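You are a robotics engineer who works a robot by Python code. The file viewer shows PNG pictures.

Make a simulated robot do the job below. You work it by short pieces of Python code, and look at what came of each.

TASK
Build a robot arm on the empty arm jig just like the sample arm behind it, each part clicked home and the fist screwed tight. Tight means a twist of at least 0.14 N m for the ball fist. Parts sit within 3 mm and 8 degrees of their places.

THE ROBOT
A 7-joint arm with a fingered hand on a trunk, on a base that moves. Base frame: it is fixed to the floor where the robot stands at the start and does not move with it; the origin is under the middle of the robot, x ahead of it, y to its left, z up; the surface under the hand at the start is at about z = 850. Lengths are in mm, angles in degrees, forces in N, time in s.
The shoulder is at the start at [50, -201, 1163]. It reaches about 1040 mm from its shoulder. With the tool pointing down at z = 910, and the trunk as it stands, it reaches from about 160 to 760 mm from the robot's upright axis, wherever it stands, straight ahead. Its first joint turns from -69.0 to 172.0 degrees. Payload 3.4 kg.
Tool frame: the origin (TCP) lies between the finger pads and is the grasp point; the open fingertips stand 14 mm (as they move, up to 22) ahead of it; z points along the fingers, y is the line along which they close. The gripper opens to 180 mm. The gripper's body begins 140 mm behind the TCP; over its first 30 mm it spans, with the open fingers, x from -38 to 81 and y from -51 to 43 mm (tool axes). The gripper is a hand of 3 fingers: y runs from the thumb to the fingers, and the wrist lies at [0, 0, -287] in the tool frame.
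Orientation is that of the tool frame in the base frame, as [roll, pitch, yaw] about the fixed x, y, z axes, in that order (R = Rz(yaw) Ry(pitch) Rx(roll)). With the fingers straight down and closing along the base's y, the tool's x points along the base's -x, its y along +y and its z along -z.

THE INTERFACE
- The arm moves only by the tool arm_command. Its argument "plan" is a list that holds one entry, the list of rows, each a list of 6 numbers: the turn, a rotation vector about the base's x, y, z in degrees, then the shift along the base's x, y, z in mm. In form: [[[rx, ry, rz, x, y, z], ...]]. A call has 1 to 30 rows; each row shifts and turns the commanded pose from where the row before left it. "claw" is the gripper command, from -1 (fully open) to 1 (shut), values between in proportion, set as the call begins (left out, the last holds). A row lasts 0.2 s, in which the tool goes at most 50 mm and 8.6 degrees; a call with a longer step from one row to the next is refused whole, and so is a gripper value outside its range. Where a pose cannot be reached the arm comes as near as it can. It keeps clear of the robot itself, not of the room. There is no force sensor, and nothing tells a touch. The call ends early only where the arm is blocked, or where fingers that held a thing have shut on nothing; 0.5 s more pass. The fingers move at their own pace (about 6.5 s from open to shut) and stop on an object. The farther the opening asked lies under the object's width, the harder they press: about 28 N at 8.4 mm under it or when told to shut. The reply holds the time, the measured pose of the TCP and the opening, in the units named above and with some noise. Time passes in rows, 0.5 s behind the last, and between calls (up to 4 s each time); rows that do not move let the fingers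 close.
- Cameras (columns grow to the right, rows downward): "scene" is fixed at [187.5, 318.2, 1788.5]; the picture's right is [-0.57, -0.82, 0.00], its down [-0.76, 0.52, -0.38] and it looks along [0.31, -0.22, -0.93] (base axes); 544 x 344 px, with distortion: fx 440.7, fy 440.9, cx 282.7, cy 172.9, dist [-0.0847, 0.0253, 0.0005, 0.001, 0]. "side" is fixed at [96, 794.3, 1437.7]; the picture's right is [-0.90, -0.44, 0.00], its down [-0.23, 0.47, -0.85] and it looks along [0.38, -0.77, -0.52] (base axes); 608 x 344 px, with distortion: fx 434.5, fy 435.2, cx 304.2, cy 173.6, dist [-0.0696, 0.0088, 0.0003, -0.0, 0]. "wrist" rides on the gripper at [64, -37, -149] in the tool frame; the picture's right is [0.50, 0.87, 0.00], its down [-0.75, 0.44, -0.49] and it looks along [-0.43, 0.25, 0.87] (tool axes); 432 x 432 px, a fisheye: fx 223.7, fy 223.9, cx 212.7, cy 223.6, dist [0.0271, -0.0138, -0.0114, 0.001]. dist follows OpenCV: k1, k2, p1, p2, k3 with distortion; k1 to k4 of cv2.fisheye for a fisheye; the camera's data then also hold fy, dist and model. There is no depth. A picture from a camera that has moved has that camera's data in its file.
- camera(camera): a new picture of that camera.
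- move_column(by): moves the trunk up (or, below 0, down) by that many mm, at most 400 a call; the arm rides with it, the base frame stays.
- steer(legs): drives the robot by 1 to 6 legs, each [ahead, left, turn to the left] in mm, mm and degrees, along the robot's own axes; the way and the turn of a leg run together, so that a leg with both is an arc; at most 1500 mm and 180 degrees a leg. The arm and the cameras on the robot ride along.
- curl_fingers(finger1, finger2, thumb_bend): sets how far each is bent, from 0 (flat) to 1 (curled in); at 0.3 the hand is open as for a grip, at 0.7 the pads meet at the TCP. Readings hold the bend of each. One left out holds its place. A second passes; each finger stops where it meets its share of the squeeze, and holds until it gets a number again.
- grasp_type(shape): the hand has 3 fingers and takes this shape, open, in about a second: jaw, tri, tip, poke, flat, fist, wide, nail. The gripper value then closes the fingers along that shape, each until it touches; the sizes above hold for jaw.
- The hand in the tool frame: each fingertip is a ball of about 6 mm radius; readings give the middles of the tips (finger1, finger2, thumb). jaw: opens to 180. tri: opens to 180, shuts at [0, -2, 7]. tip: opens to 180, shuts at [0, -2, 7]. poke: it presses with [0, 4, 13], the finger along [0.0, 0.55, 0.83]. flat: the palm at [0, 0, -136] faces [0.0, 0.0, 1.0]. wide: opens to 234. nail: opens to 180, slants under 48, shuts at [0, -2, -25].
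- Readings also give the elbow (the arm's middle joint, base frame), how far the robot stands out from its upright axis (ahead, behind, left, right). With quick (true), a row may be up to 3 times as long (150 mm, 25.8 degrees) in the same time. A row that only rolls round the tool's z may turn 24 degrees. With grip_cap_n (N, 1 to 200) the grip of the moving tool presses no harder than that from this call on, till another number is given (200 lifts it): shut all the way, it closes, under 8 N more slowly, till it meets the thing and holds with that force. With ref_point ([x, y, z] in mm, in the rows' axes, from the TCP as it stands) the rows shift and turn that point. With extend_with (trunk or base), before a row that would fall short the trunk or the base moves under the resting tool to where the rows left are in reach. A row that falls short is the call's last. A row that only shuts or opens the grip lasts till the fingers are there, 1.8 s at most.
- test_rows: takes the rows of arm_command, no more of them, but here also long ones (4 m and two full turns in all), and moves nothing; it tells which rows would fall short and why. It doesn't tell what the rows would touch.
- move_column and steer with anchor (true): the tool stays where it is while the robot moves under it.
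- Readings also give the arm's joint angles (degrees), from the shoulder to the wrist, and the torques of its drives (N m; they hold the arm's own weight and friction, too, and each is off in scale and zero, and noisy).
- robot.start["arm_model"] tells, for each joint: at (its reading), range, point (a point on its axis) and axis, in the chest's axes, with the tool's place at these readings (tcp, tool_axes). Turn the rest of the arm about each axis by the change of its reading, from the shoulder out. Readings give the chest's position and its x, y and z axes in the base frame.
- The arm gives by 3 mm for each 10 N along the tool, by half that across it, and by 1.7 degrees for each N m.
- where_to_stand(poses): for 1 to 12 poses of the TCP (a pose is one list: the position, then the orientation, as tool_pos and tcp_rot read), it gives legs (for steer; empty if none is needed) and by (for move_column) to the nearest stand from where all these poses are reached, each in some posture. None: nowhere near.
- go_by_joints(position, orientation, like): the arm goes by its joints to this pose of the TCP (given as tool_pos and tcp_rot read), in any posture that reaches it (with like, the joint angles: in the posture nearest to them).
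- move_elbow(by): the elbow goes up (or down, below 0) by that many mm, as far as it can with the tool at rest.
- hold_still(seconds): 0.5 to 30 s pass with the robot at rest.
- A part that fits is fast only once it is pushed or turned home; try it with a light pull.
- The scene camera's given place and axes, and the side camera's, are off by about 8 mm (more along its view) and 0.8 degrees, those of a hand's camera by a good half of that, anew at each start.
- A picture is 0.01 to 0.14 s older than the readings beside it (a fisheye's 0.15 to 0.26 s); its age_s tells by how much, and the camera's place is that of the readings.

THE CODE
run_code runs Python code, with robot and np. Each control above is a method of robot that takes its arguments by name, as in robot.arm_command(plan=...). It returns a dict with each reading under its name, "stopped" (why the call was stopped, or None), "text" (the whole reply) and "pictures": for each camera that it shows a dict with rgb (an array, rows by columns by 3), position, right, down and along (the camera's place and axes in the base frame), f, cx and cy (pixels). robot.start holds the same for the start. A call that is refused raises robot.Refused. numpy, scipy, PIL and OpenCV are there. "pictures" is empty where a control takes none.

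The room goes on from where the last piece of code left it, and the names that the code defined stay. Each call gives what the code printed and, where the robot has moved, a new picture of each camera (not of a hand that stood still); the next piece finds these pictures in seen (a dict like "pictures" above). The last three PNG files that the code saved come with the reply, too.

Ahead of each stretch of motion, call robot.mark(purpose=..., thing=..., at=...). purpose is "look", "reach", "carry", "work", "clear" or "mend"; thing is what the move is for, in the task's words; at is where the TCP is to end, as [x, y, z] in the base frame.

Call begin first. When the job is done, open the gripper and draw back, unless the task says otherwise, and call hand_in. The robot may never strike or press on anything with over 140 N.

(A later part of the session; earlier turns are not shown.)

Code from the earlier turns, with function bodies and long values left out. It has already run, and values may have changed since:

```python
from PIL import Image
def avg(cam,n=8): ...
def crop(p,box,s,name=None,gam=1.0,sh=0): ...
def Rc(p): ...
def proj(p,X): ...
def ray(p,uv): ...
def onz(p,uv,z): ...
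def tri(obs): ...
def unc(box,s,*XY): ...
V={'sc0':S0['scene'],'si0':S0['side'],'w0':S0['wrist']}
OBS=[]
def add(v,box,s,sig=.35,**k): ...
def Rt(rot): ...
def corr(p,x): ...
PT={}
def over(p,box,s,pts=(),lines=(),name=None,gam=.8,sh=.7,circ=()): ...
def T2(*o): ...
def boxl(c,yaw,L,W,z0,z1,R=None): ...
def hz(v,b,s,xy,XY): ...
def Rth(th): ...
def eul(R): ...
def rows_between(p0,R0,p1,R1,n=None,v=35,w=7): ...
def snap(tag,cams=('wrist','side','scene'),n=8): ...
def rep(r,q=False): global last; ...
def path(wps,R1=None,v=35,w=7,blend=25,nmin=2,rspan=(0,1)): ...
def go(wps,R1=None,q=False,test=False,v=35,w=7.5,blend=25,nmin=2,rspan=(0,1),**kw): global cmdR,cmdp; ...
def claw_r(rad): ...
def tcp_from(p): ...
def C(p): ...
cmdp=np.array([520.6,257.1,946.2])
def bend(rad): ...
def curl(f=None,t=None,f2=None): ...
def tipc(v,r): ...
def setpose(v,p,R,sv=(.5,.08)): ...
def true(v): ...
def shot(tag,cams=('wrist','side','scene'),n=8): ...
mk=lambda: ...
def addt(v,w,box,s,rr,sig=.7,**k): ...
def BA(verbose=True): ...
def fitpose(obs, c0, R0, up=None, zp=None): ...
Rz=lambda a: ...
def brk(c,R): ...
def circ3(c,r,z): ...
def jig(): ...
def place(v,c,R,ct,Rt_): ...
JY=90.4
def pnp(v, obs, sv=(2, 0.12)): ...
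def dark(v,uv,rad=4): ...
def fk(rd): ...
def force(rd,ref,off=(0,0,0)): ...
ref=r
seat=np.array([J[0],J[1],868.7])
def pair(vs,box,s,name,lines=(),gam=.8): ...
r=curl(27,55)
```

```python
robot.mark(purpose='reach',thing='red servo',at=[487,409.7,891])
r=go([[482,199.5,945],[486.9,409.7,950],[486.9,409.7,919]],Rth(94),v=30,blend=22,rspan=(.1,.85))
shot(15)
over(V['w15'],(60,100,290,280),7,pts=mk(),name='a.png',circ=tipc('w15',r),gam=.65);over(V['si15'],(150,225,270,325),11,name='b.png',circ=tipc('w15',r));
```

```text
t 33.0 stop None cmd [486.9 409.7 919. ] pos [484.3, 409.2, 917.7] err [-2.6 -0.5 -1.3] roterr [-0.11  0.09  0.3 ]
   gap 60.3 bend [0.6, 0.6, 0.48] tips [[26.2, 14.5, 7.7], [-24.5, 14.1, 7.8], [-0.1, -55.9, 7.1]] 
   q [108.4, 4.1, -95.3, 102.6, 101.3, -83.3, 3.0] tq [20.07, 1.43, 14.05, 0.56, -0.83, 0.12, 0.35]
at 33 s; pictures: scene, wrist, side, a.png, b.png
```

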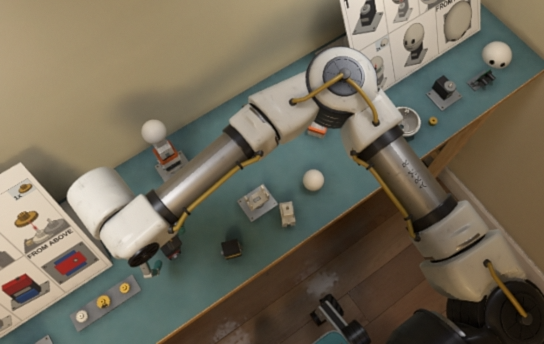

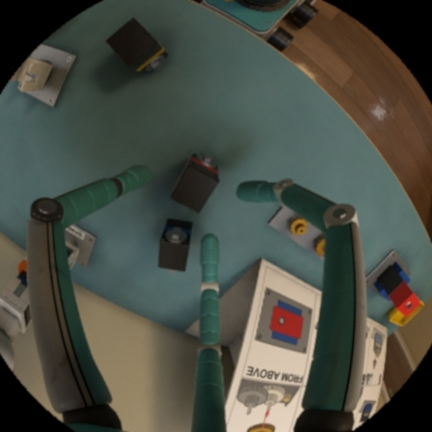

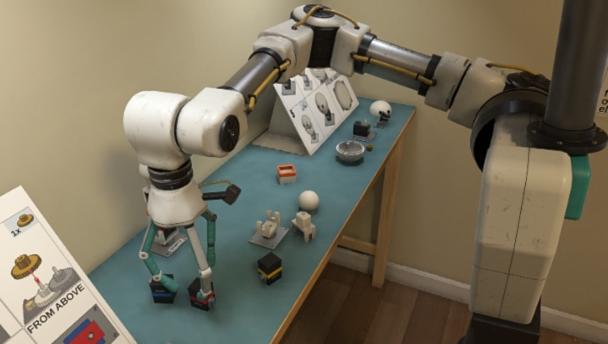

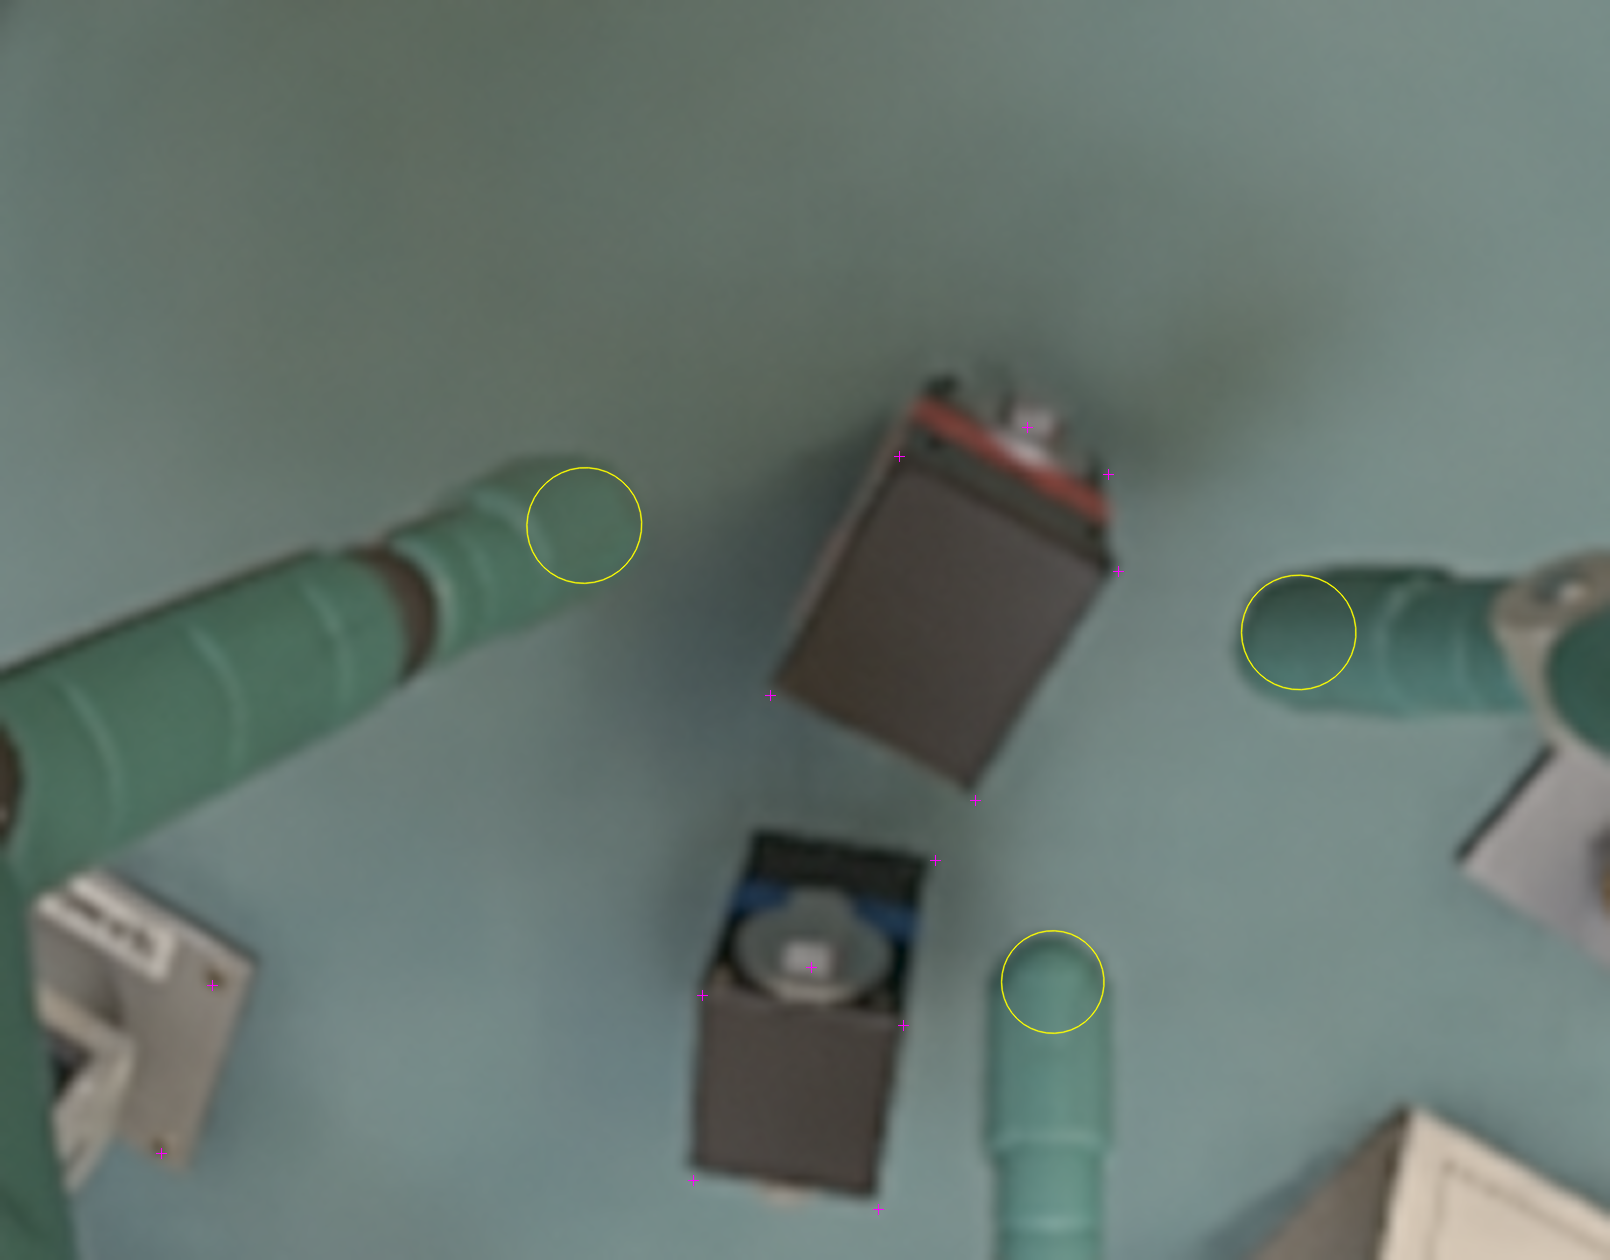

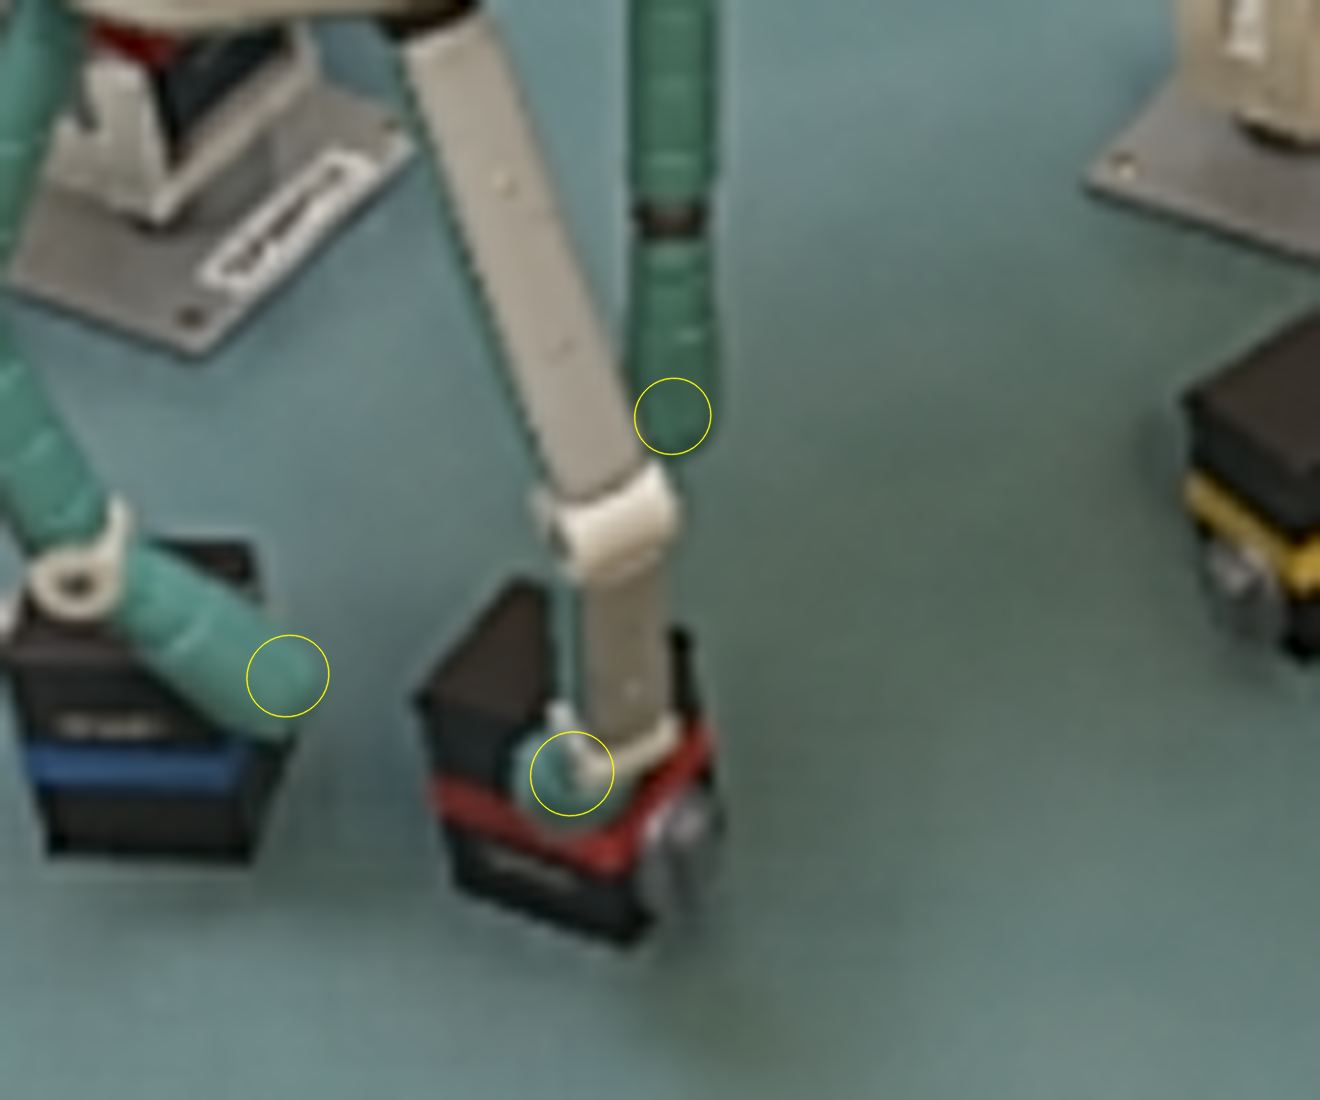

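```python
add('w15',(60,100),7,.4,rNR=(903,459),rNL=(1117,568),rFL=(972,793),rFR=(769,684),rN=(1033,420),bN=(807,958),bFR=(686,1166),bFL=(877,1197),bbNL=(930,856),sNL=(213,978),sFL=(158,1146))
add('w14',(115,70),9,.2,jNR=(450,677),jNL=(1032,849),jFR=(335,1127),stud=(441,213))
add('w8',(115,70),9,.2,jNR=(432,659),jNL=(1014,827),stud=(412,195))
BA(False);J=np.mean([PT[n] for n in('jFL','jFR','jNL','jNR')],0);print(J)
q=C(V['w15']);a,b=true('w15');X=onz(q,unc((60,100),7,(903,459),(1117,568),(972,793),(769,684)),np.mean([PT['r'+n][2] for n in('FL','FR','NL','NR')]));print((X-a)@b,(X.mean(0)-a)@b)
e=(X.mean(0)-a)@b;d=b@[e[0],e[1]+15,0];print(d)
r=go([cmdp[0]+d[0],cmdp[1]+d[1],891],v=6)
r=curl(11,40)
shot(16)
over(V['w16'],(100,120,280,290),7,pts=mk(),name='a.png',circ=tipc('w16',r),gam=.65);over(V['si16'],(150,225,270,325),11,name='b.png',circ=tipc('w16',r));
```

```text
{'scene': array([-1.7 ,  1.1 ,  4.71,  0.03,  0.48, -0.26]), 'side': array([ 0.07, -3.77, -0.49, -0.24,  0.31,  0.34]), 'wrist': array([ 0.99, -1.71,  4.03,  0.07,  0.41, -0.21])} [0.54 0.53 0.91 0.11 0.13 0.17] 70.85511127231766 
tips [ 0.01 -0.73 -0.62 -0.7   0.05 -0.05 -0.36 -0.08 -0.1   0.29 -0.47 -1.02  0.05 -0.45  0.13 -0.64  0.2   0.02 -0.05  0.08]
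w0 true [ 524.99   33.75 1177.34] minus prior [2.04 2.49 1.97] [ 0.03 -0.05 -0.02]
w1 true [ 524.19  278.11 1176.56] minus prior [ 1.09 -2.29 -0.64] [-0.05 -0.03  0.01]
w14 true [480.56 199.23 905.  ] minus prior [-1.44 -0.27  0.2 ] [-0.    0.02 -0.02]
w15 true [487.13 410.01 920.29] minus prior [0.23 0.31 1.29] [ 0.02 -0.01  0.12]
w2 true [522.14 256.81 945.4 ] minus prior [ 1.54 -0.29 -0.8 ] [ 0.11 -0.11 -0.04]
w3 true [520.24 255.15 891.52] minus prior [1.   2.39 0.37] [ 0.01 -0.01 -0.02]
w4 true [516.86 256.66 899.51] minus prior [-0.34  0.36 -2.49] [ 0.04  0.02 -0.05]
w5 true [543.82 242.25 878.28] minus prior [-0.48 -0.05  0.28] [-0.02  0.04  0.05]
w6 true [543.47 242.22 877.78] minus prior [-0.83 -0.08 -0.22] [ 0.01  0.03 -0.02]
w7 true [478.05 203.89 915.51] minus prior [-0.45 -0.11  2.51] [-0.02  0.   -0.01]
w8 true [481.78 201.25 906.77] minus prior [-0.36 -0.19 -0.62] [-0.01 -0.01 -0.01]
[473.43 182.45 855.45]
[[ 16.88 -29.09  25.59]
 [ 17.73  -1.82  25.6 ]
 [-15.85  -2.23  25.6 ]
 [-15.24 -30.25  25.59]] [  0.88 -15.85  25.6 ]
[-0.82 -0.91 -0.  ]
t 34.7 stop None cmd [486.08 408.79 891.  ] pos [483.2, 407.2, 890.2] err [-2.88 -1.59 -0.8 ] roterr [-0.11  0.09  0.3 ]
   gap 60.3 bend [0.6, 0.6, 0.48] tips [[26.2, 14.5, 7.7], [-24.5, 14.1, 7.8], [-0.1, -55.9, 7.1]] 
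   q [106.2, 4.3, -97.2, 103.4, 98.6, -81.6, 3.7] tq [20.09, 0.19, 14.1, 0.36, -0.82, 0.09, 0.28]
t 35.6 stop None cmd [486.08 408.79 891.  ] pos [483.3, 407.5, 890.1] err [-2.78 -1.29 -0.9 ] roterr [-0.11  0.09  0.3 ]
   gap 35.9 bend [0.67, 0.67, 0.54] tips [[11.9, 7.0, 7.3], [-12.5, 7.4, 7.4], [-0.3, -42.5, 6.9]] 
   q [106.2, 4.3, -97.2, 103.4, 98.6, -81.6, 3.7] tq [20.66, 0.56, 14.42, 0.6, -0.76, 0.03, 0.32]
at 36 s; pictures: scene, wrist, side, a.png, b.png
```

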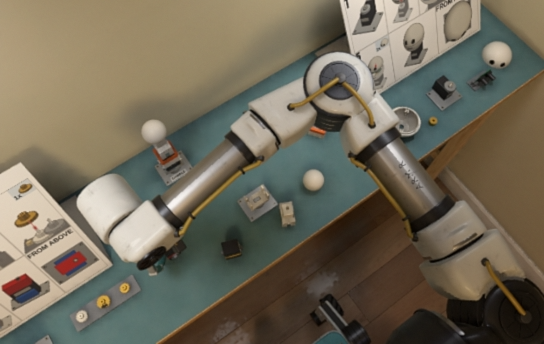

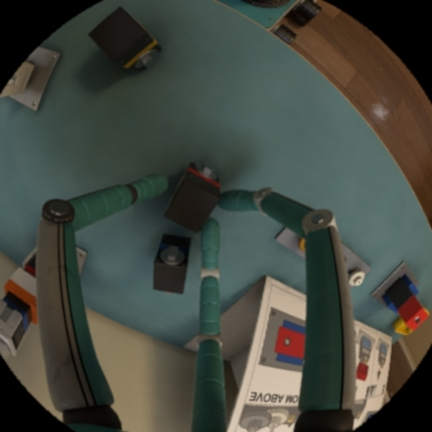

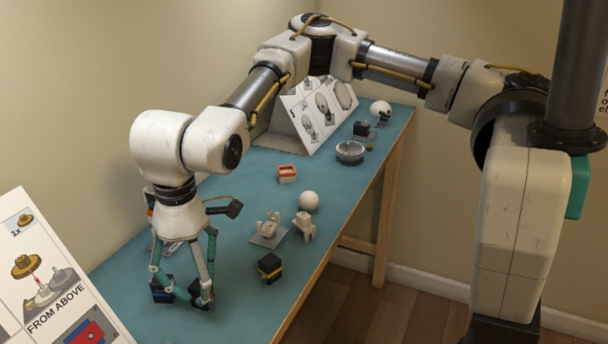

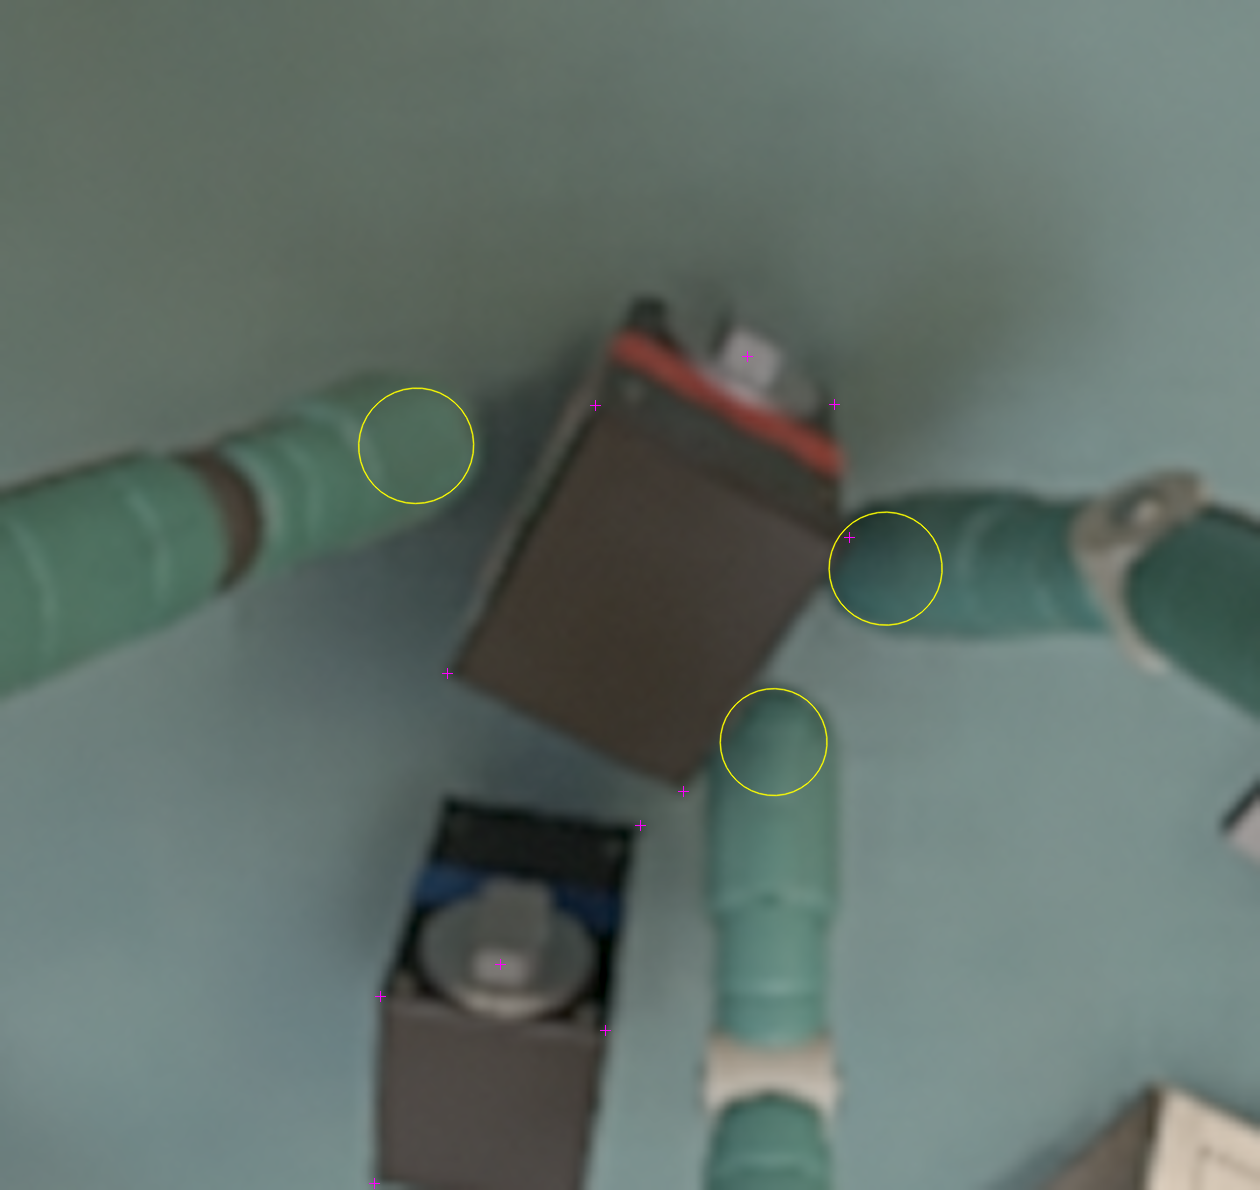

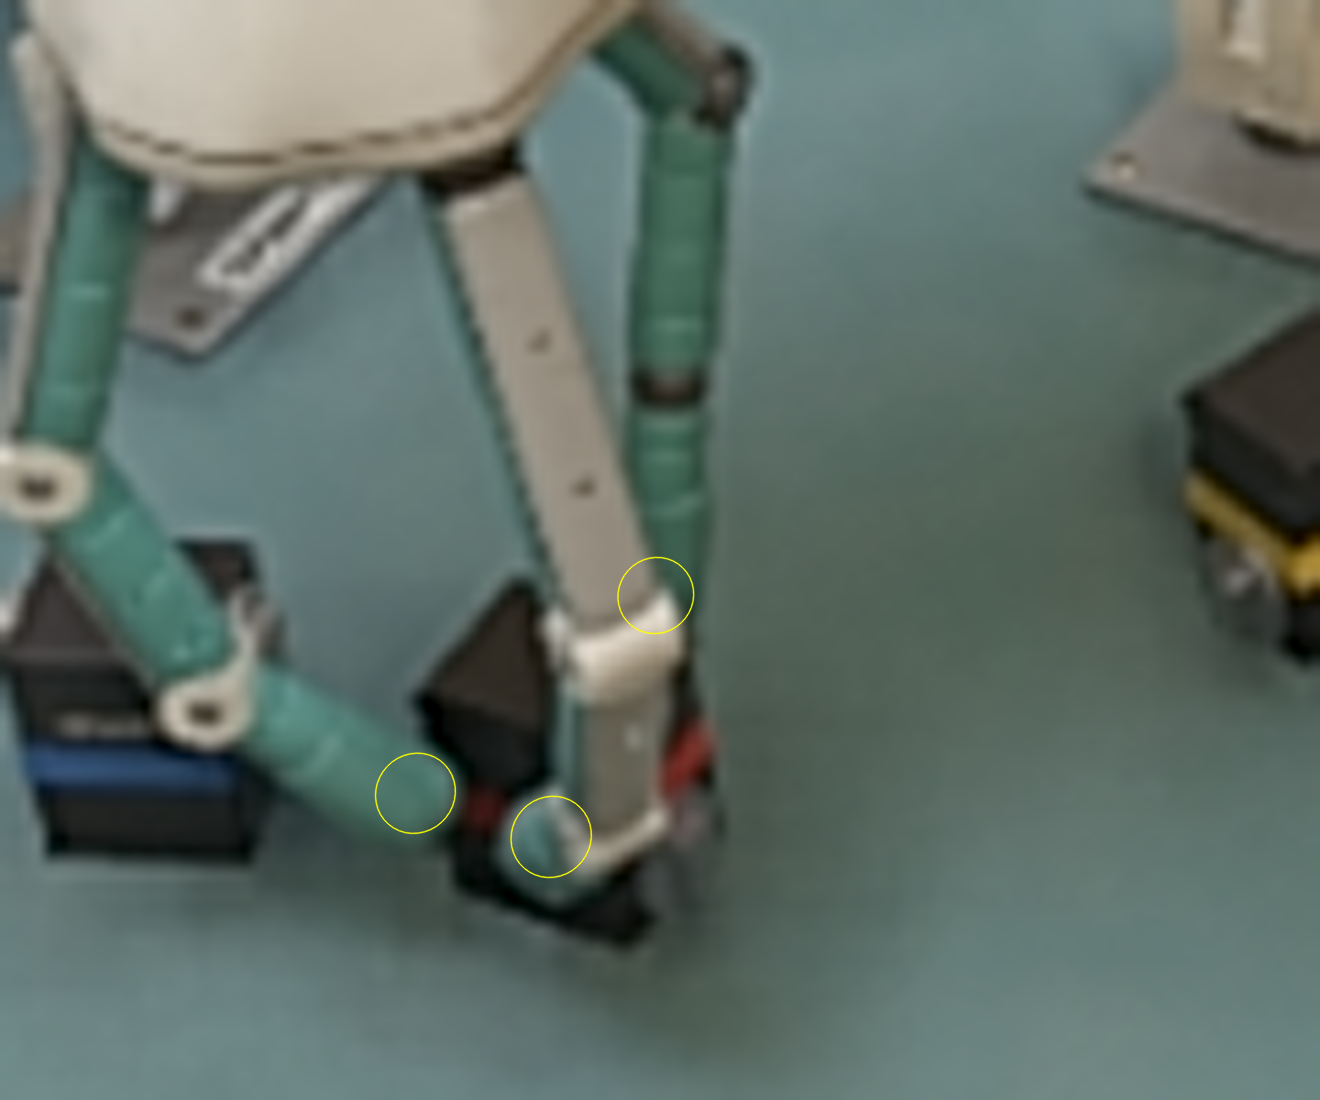

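```python
r=curl(8,20)
shot(17)
over(V['w17'],(130,140,260,260),10,pts=mk(),name='a.png',circ=tipc('w17',r),gam=.55);over(V['si17'],(150,245,250,325),12,name='b.png',gam=.6);
```

```text
t 36.8 stop None cmd [486.08 408.79 891.  ] pos [483.3, 407.5, 889.9] err [-2.78 -1.29 -1.1 ] roterr [-0.11  0.09  0.3 ]
   gap 21.3 bend [0.68, 0.68, 0.61] tips [[9.4, 6.3, 7.4], [-7.8, 5.5, 8.4], [0.0, -28.7, 7.7]] 
   q [106.2, 4.3, -97.2, 103.4, 98.6, -81.6, 3.7] tq [20.48, 0.37, 14.38, 0.75, -0.77, -0.04, 0.33]
at 37 s; pictures: scene, wrist, side, a.png, b.png
```

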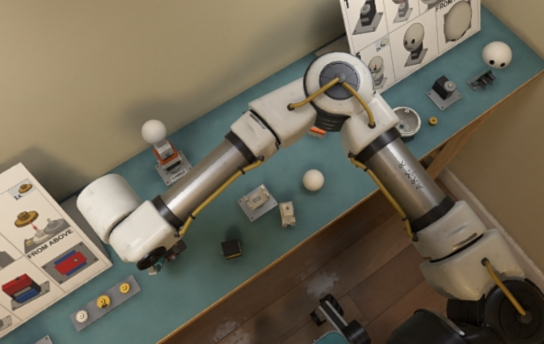

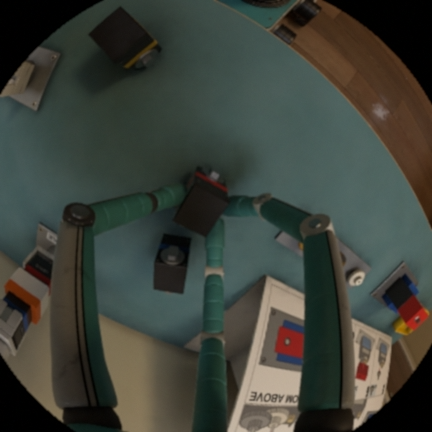

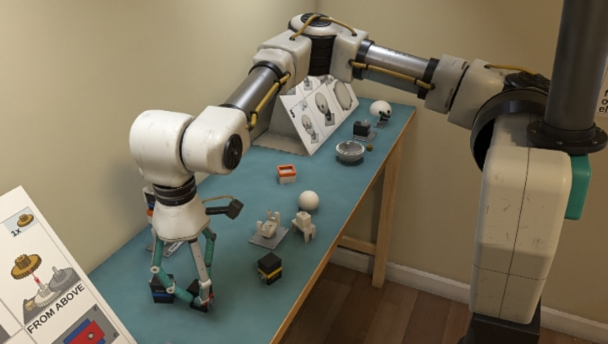

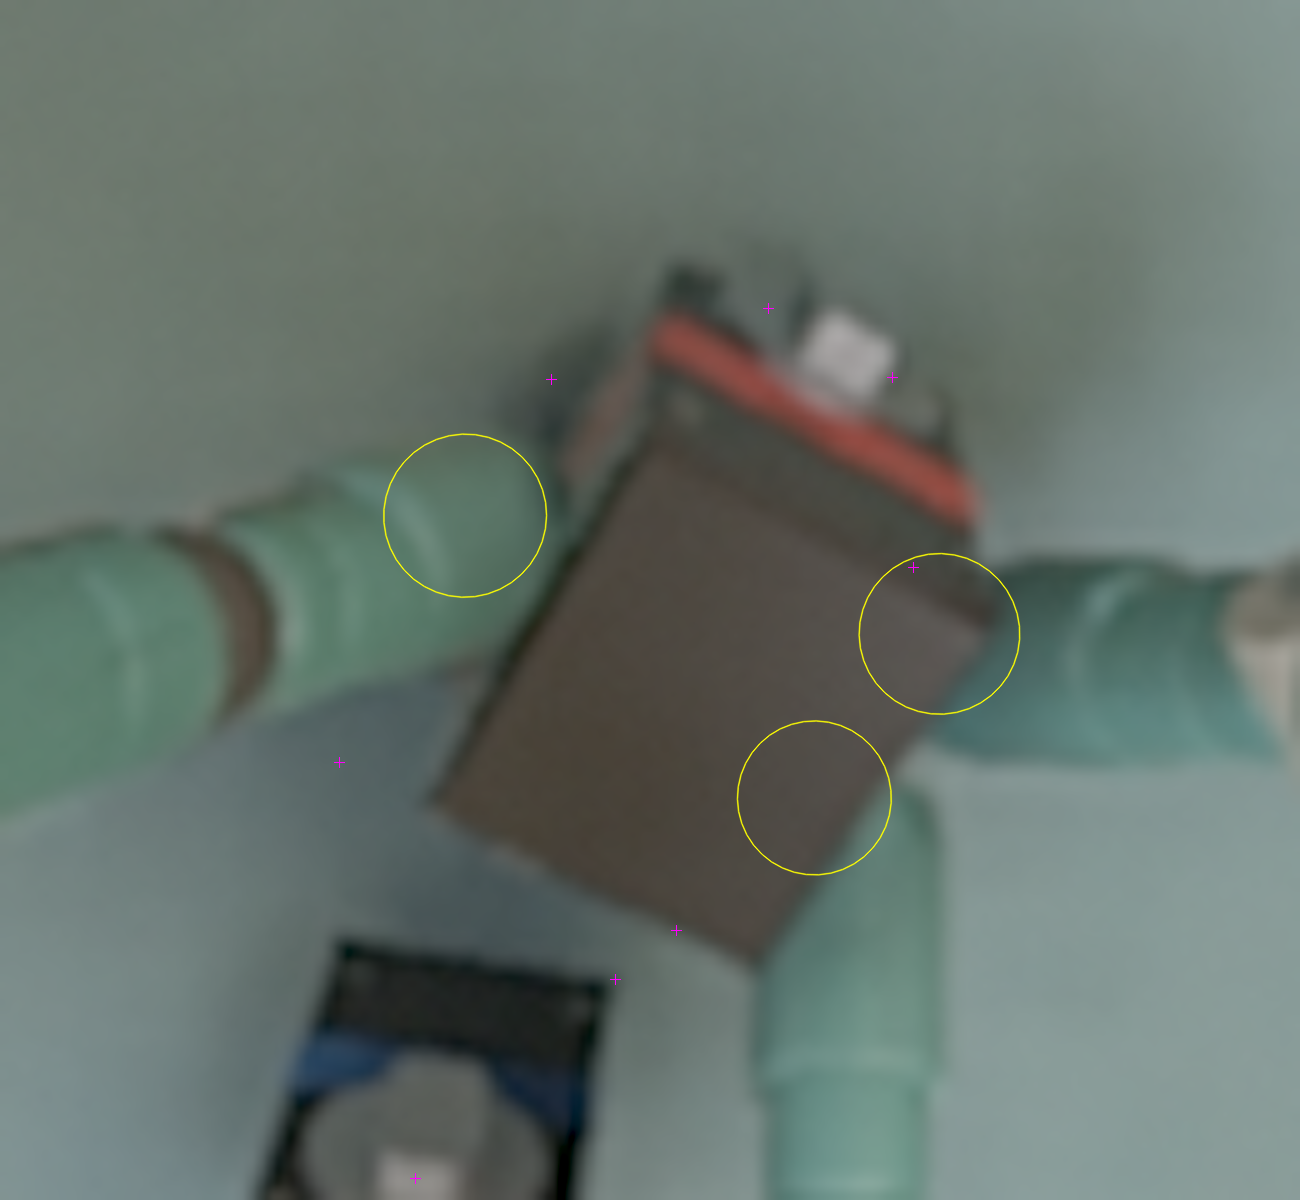

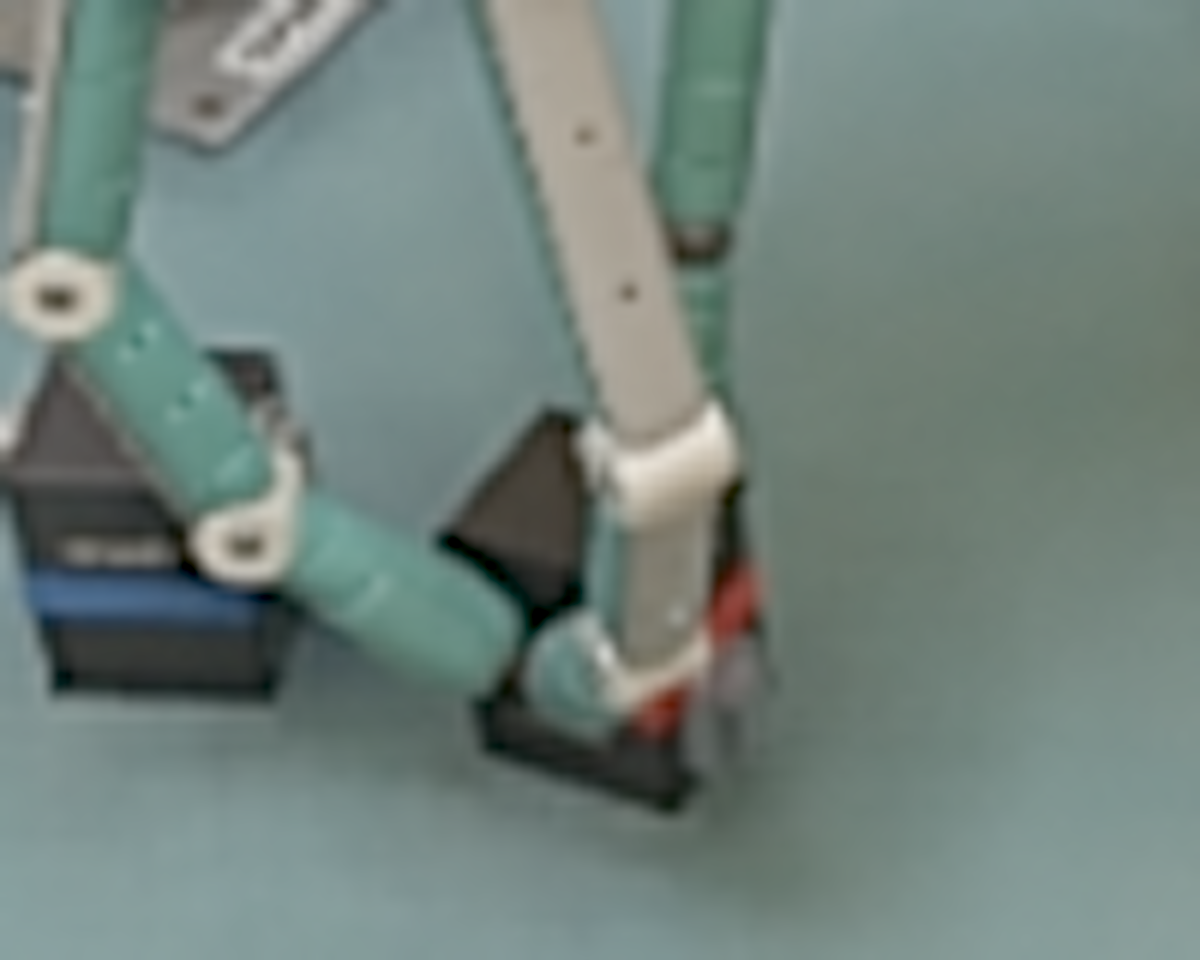

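```python
pnp('w16',dict(bN=unc((100,120),7,(501,965)),bbNL=unc((100,120),7,(638,825)),rN=unc((100,120),7,(752,356)),rFR=unc((100,120),7,(446,673)),rFL=unc((100,120),7,(682,789))))
V['w17']['vc']=V['w16']['vc']
MS=np.array([[-16.7,-13.9,44.3],[-16.7,13.9,44.3],[16.7,13.9,44.3],[16.7,-13.9,44.3],[-20.7,0,17.9]])
fitpose([('w16',MS,unc((100,120),7,(600,408),(845,540),(682,789),(446,673),(752,356)),.4)],[487,394,850],Rz(4),zp=(850.6,.5))
cs,Rs=fitpose([('w17',MS,unc((130,140),10,(655,432),(1000,618),(756,966),(426,802),(847,355)),.4)],[487,400,850],Rz(4),zp=(850.6,.5))
p,R=place('w17',cs,Rz(np.degrees(np.arctan2(Rs[1,0],Rs[0,0]))),[J[0],J[1],906],Rz(JY-180));print(p,eul(R))
robot.mark(purpose='carry',thing='red servo into the bracket',at=[p[0],p[1],p[2]-31])
r=go([[cmdp[0],cmdp[1],965],[p[0],p[1],968],p],R,v=25,blend=35,rspan=(.15,.9))
shot(18)
over(V['w18'],(125,115,265,255),10,pts=mk(),name='a.png',gam=.6);over(V['si18'],(230,165,310,255),13,name='b.png',gam=.6);over(V['sc18'],(220,160,290,230),14,name='c.png',gam=.6);
```

```text
w16 true [486.26 408.82 890.73] minus cmd [ 0.18  0.03 -0.27] [-0.    0.    0.05] res [-0.3 -0.3  0.9  0.1 -1.3 -0.4  0.5 -0.   0.4  0.5]
pos [486.48 393.1  850.42] yaw 3.27 lean(top toward x,y) [1.36 1.27] sd [0.59 0.63 0.45 0.89 0.8  0.49] 
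 res [-1.  -0.8  1.4  1.1 -0.1  0.   0.3 -0.1 -0.5 -0.  -0.4]
pos [486.71 399.34 850.29] yaw 2.68 lean(top toward x,y) [0.24 2.45] sd [0.59 0.61 0.47 0.84 0.8  0.46] 
 res [-0.4 -1.1  0.7  0.9 -0.1  0.1 -0.1  0.7 -0.1 -0.5 -0.6]
[482.74 182.49 946.71] [180.     0.    91.72]
t 41.0 stop None cmd [482.74 182.49 946.71] pos [481.4, 178.9, 945.6] err [-1.34 -3.59 -1.11] roterr [-0.21  0.19 -0.02]
   gap 21.3 bend [0.68, 0.68, 0.61] tips [[9.4, 6.3, 7.4], [-7.8, 5.5, 8.4], [0.0, -28.7, 7.7]] 
   q [120.3, 36.2, -104.0, 125.8, 106.6, -79.9, 84.0] tq [17.69, -2.67, 13.35, -0.24, -0.87, 0.15, 0.36]
at 41 s; pictures: scene, wrist, side, a.png, b.png, c.png
```

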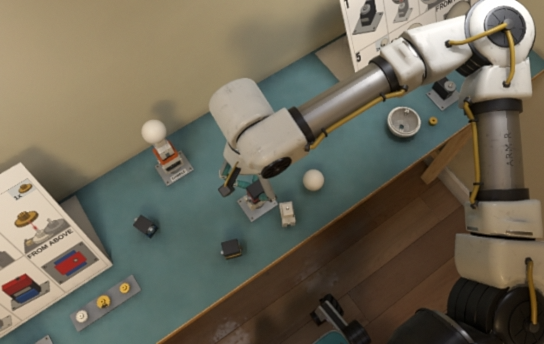

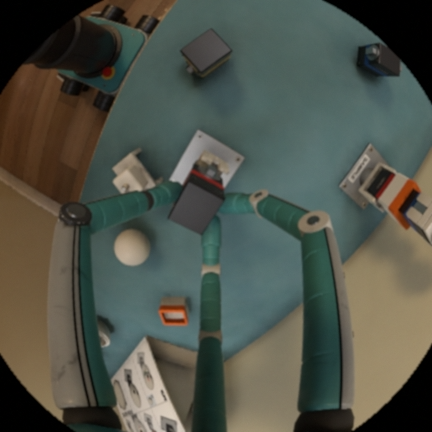

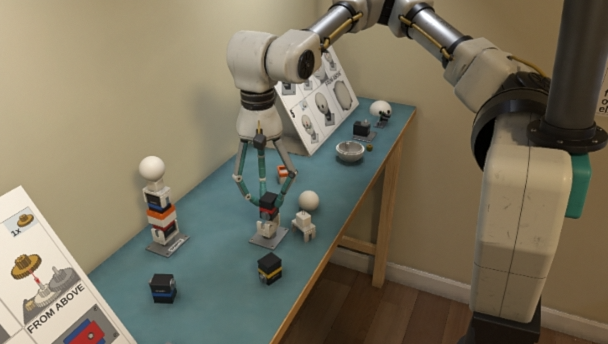

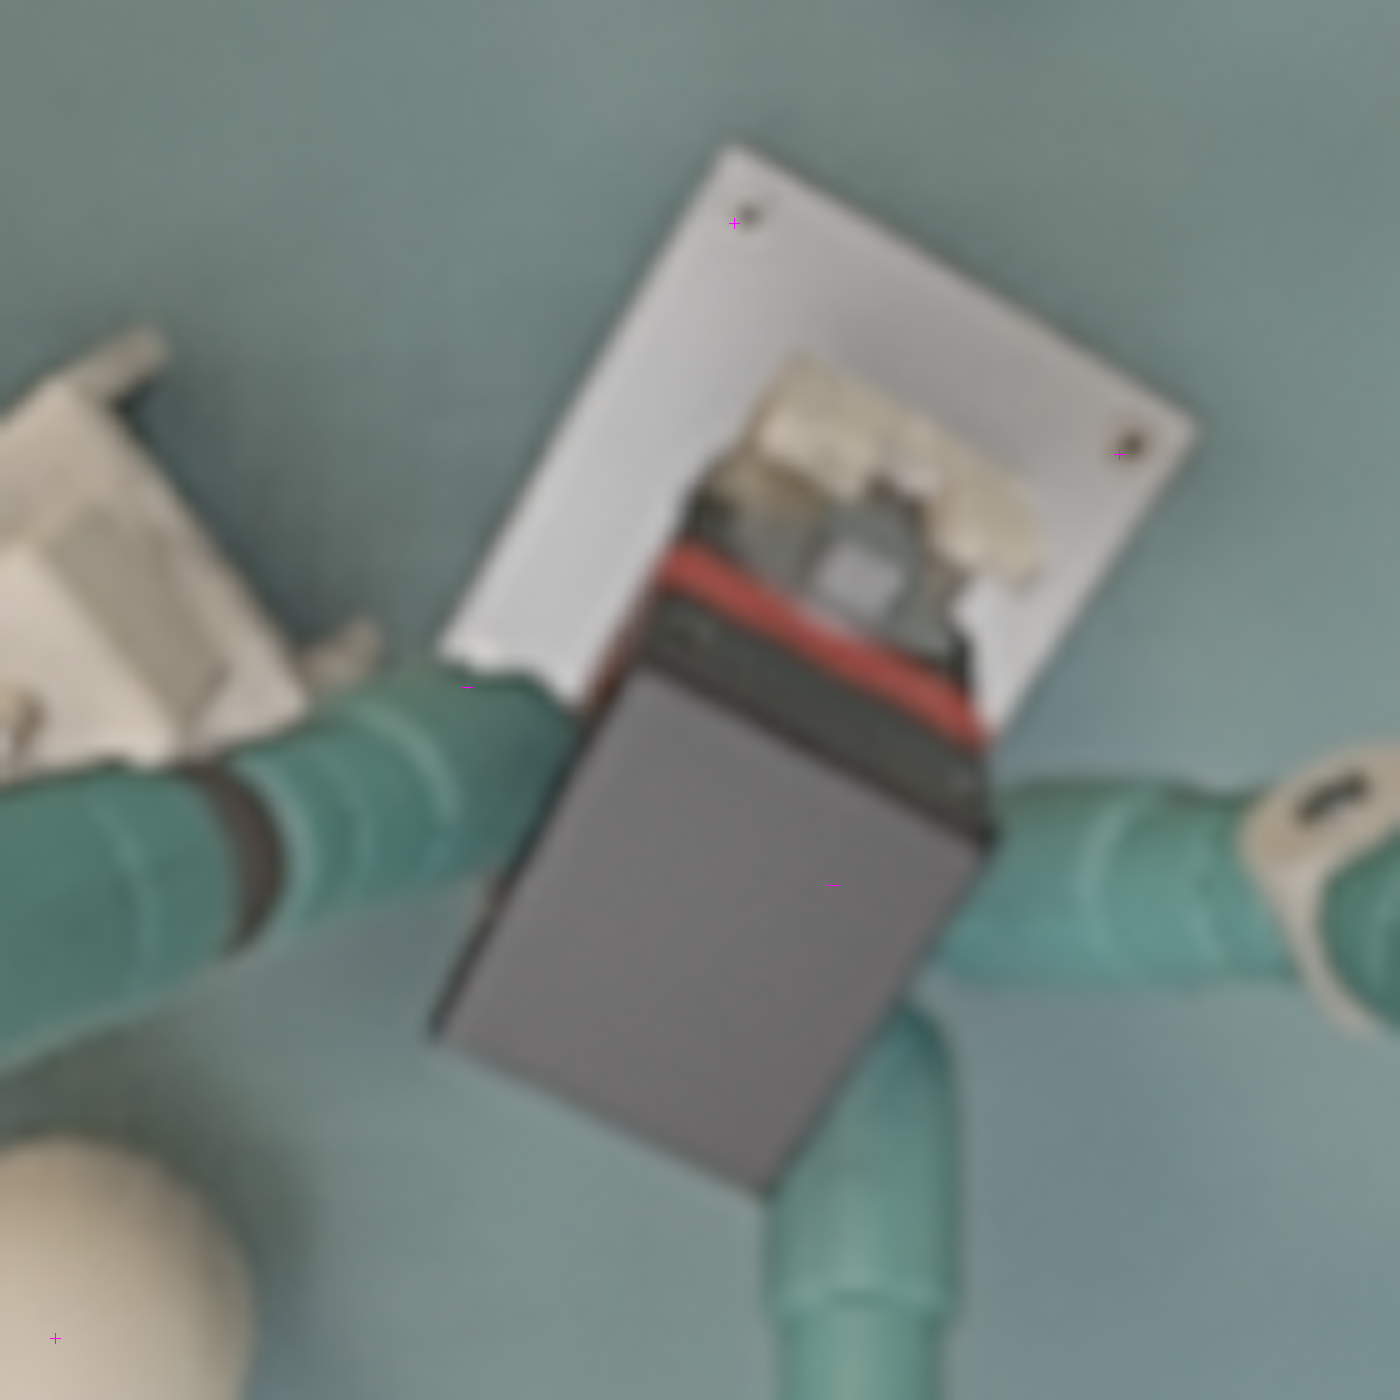

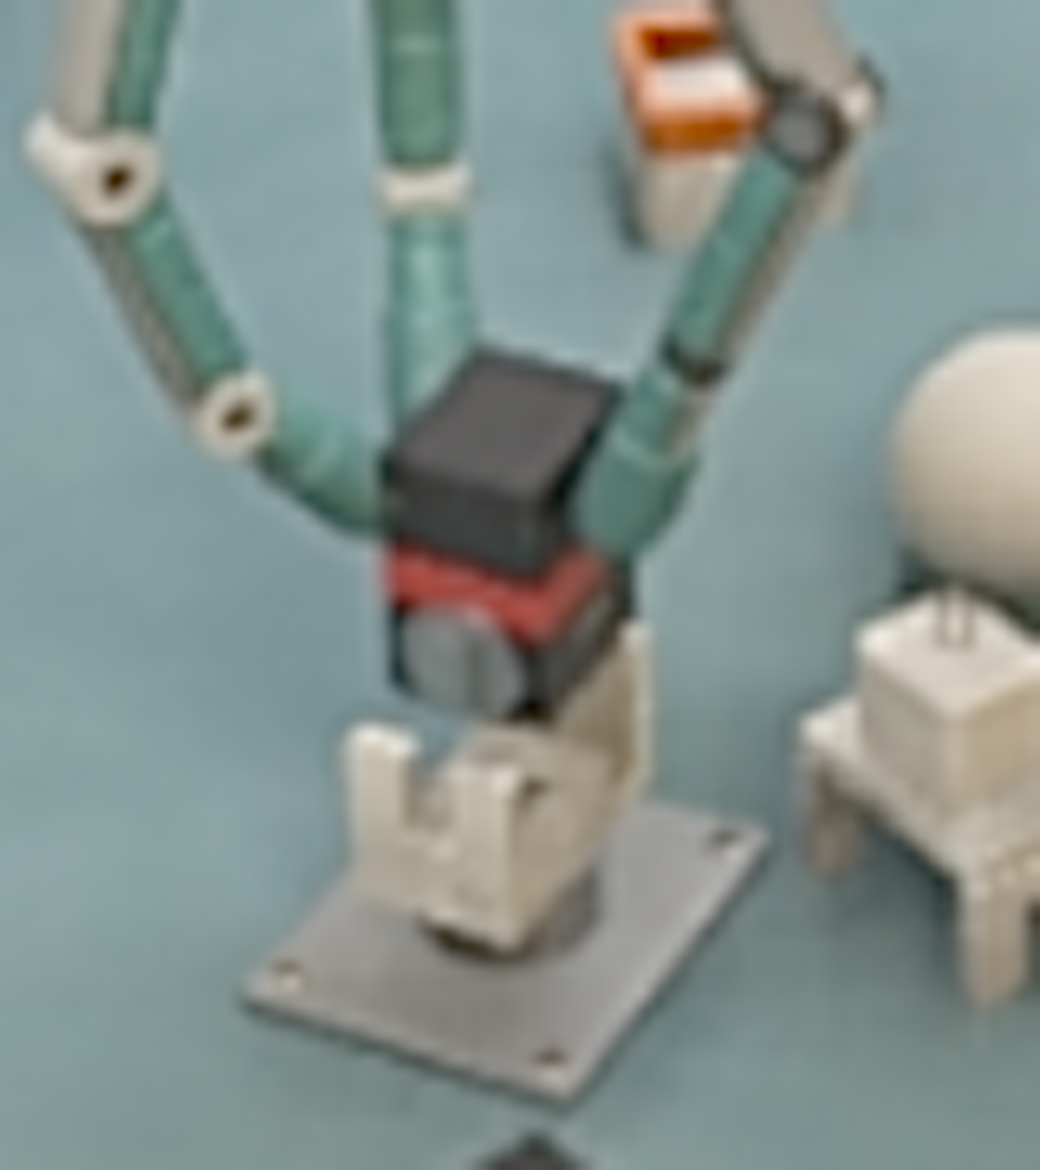

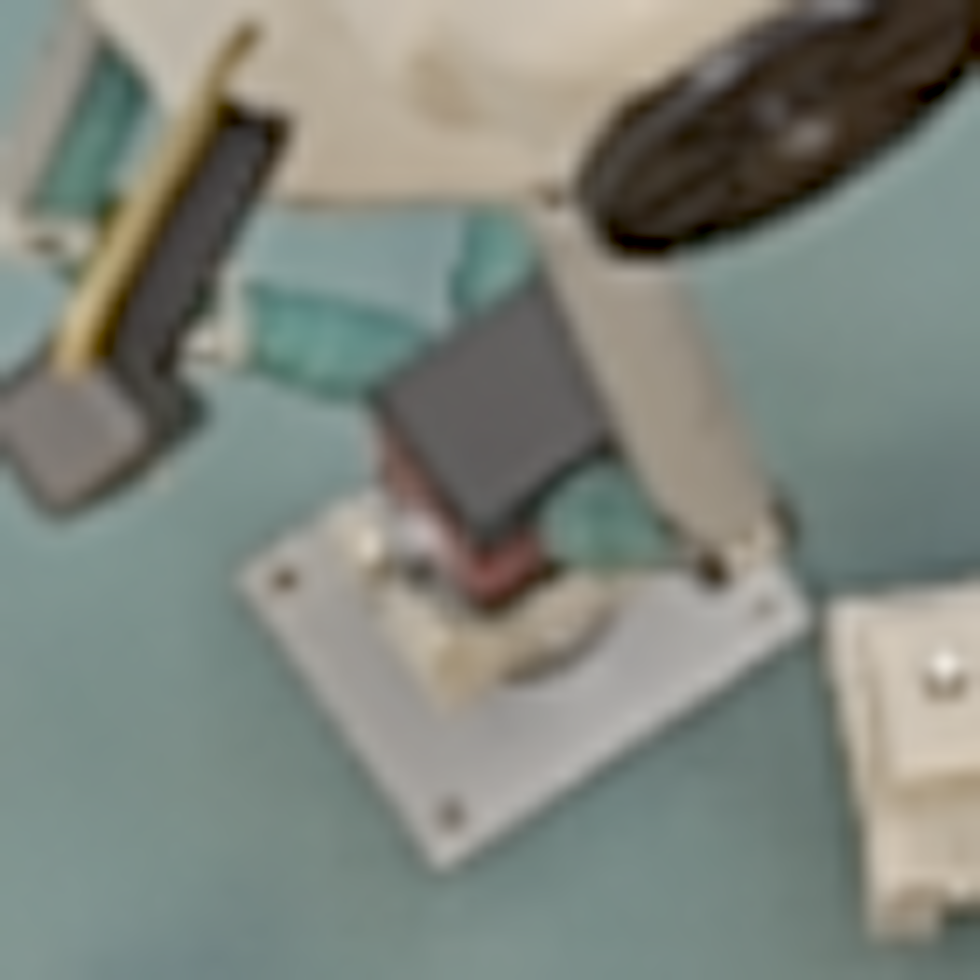

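```python
B=(125,115)
add('w18',B,10,.2,jNL=(749,215),jFL=(1131,443))
for n in('sNL','sNR'):
    u=dark('w18',proj(C(V['w18']),PT[n])[0],2);OBS.append(('w18',n,u,.4));print(n,u-proj(C(V['w18']),PT[n])[0])
BA('j');J=np.mean([PT[n] for n in('jFL','jFR','jNL','jNR')],0);print(J)
def servo(c,R,hz=10):
    L=boxl(c,0,33.6,27.9,0,44.3,R)
    for s in(-1,1):
        L+=boxl(c+R@[20.7*s,0,0],0,4,7.4,hz-8,hz+8,R)
        t=np.linspace(0,6.284,30);L.append(np.c_[18.6*s+0*t,10*np.cos(t),hz+10*np.sin(t)]@R.T+c)
    return L
cs,Rs=fitpose([('w18',MS,unc(B,10,(640,660),(998,842),(770,1203),(424,1040),(860,580)),.4),('si18',MS[[1,2]],unc((230,165),13,(380,460),(478,342)),.5),('sc18',MS[[0,1]],unc((220,160),14,(483,535),(366,396)),.5)],[473,182,906],Rz(-90),zp=(true('w18')[0][2]-40.3,.7))
seat=np.array([J[0],J[1],869.3])
over(V['w18'],(150,140,245,245),12,lines=servo(cs,Rs)+brk(seat,Rz(JY))[24:],name='a.png',gam=.6);over(V['si18'],(245,185,295,245),18,name='b.png',gam=.6,lines=servo(cs,Rs));
```

```text
sNL [-0.24 -0.99]
sNR [ 0.01 -0.64]
{'scene': array([-1.71,  1.02,  5.26,  0.02,  0.47, -0.26]), 'side': array([-0.05, -3.78, -0.02, -0.25,  0.31,  0.34]), 'wrist': array([ 0.88, -1.69,  4.1 ,  0.07,  0.44, -0.19])} [0.53 0.52 0.9  0.11 0.13 0.16] 72.95754421724675 
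tips [-0.   -0.73 -0.62 -0.7   0.04 -0.05 -0.36 -0.07 -0.11  0.29 -0.46 -1.02  0.05 -0.46  0.14 -0.64  0.2   0.01 -0.04  0.06]
w0 true [ 525.09   33.77 1177.04] minus prior [2.14 2.52 1.68] [ 0.03 -0.05 -0.02]
w1 true [ 524.26  278.04 1176.35] minus prior [ 1.16 -2.36 -0.85] [-0.05 -0.03  0.01]
w14 true [480.63 199.3  904.83] minus prior [-1.37 -0.2   0.03] [-0.    0.02 -0.02]
w15 true [487.16 409.99 920.21] minus prior [0.26 0.29 1.21] [ 0.02 -0.01  0.12]
w18 true [481.93 181.33 948.56] minus prior [-0.81 -1.15  1.85] [-0.01 -0.   -0.01]
w2 true [522.19 256.87 945.24] minus prior [ 1.59 -0.23 -0.96] [ 0.12 -0.11 -0.04]
w3 true [520.28 255.3  891.47] minus prior [1.05 2.55 0.32] [ 0.02 -0.02 -0.02]
w4 true [516.92 256.74 899.37] minus prior [-0.28  0.44 -2.63] [ 0.04  0.02 -0.05]
w5 true [543.88 242.38 878.2 ] minus prior [-0.42  0.08  0.2 ] [-0.02  0.04  0.05]
w6 true [543.53 242.32 877.66] minus prior [-0.77  0.02 -0.34] [ 0.01  0.03 -0.01]
w7 true [478.12 203.97 915.32] minus prior [-0.38 -0.03  2.32] [-0.02  0.   -0.  ]
w8 true [481.85 201.32 906.61] minus prior [-0.29 -0.12 -0.78] [-0.01 -0.01 -0.01]
jFL [497.   212.75 855.38] sc0[-0.0, -0.1] si0[0.3, -0.0] w0[-0.0, -0.1] w1[-0.1, -0.1] w18[-0.0, 0.1] w2[0.1, -0.0] w3[0.1, -0.0] w4[0.0, 0.1] w5[-0.1, -0.1] w6[-0.0, -0.1]
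jFR [497.81 153.01 855.37] sc0[0.3, 0.1] si0[0.2, -0.2] w0[0.5, 0.1] w14[-0.0, -0.0] w2[0.1, 0.1] w3[-0.1, 0.0] w4[0.1, -0.1] w5[0.2, 0.0] w6[-0.0, -0.0]
jNL [449.26 212.15 855.21] sc0[0.2, 0.1] si0[0.4, -0.2] w0[-0.4, 0.1] w1[-0.2, -0.0] w14[0.0, 0.0] w18[-0.0, -0.1] w6[0.0, 0.1] w7[0.2, 0.1] w8[-0.1, -0.0]
jNR [450.02 152.28 855.31] sc0[0.1, -0.0] si0[0.0, -0.3] w0[-0.0, 0.1] w14[-0.0, -0.0] w2[0.2, -0.0] w4[-0.0, -0.0] w5[-0.1, 0.1] w6[0.0, -0.0] w7[-0.0, -0.1] w8[0.0, 0.1]
[473.52 182.55 855.32]
pos [470.32 181.27 907.95] yaw -87.46 lean(top toward x,y) [ 0.14 -1.1 ] sd [0.68 0.64 0.56 0.82 0.92 0.47] 
 res [-0.8 -1.2  0.2  0.4 -0.4 -1.   2.  -0.3 -1.1  0.5 -0.7 -3.  -0.2 -1.6 -0.3 -1.5  0.3 -2.6 -0.4]
at 41 s; pictures: a.png, b.png
```

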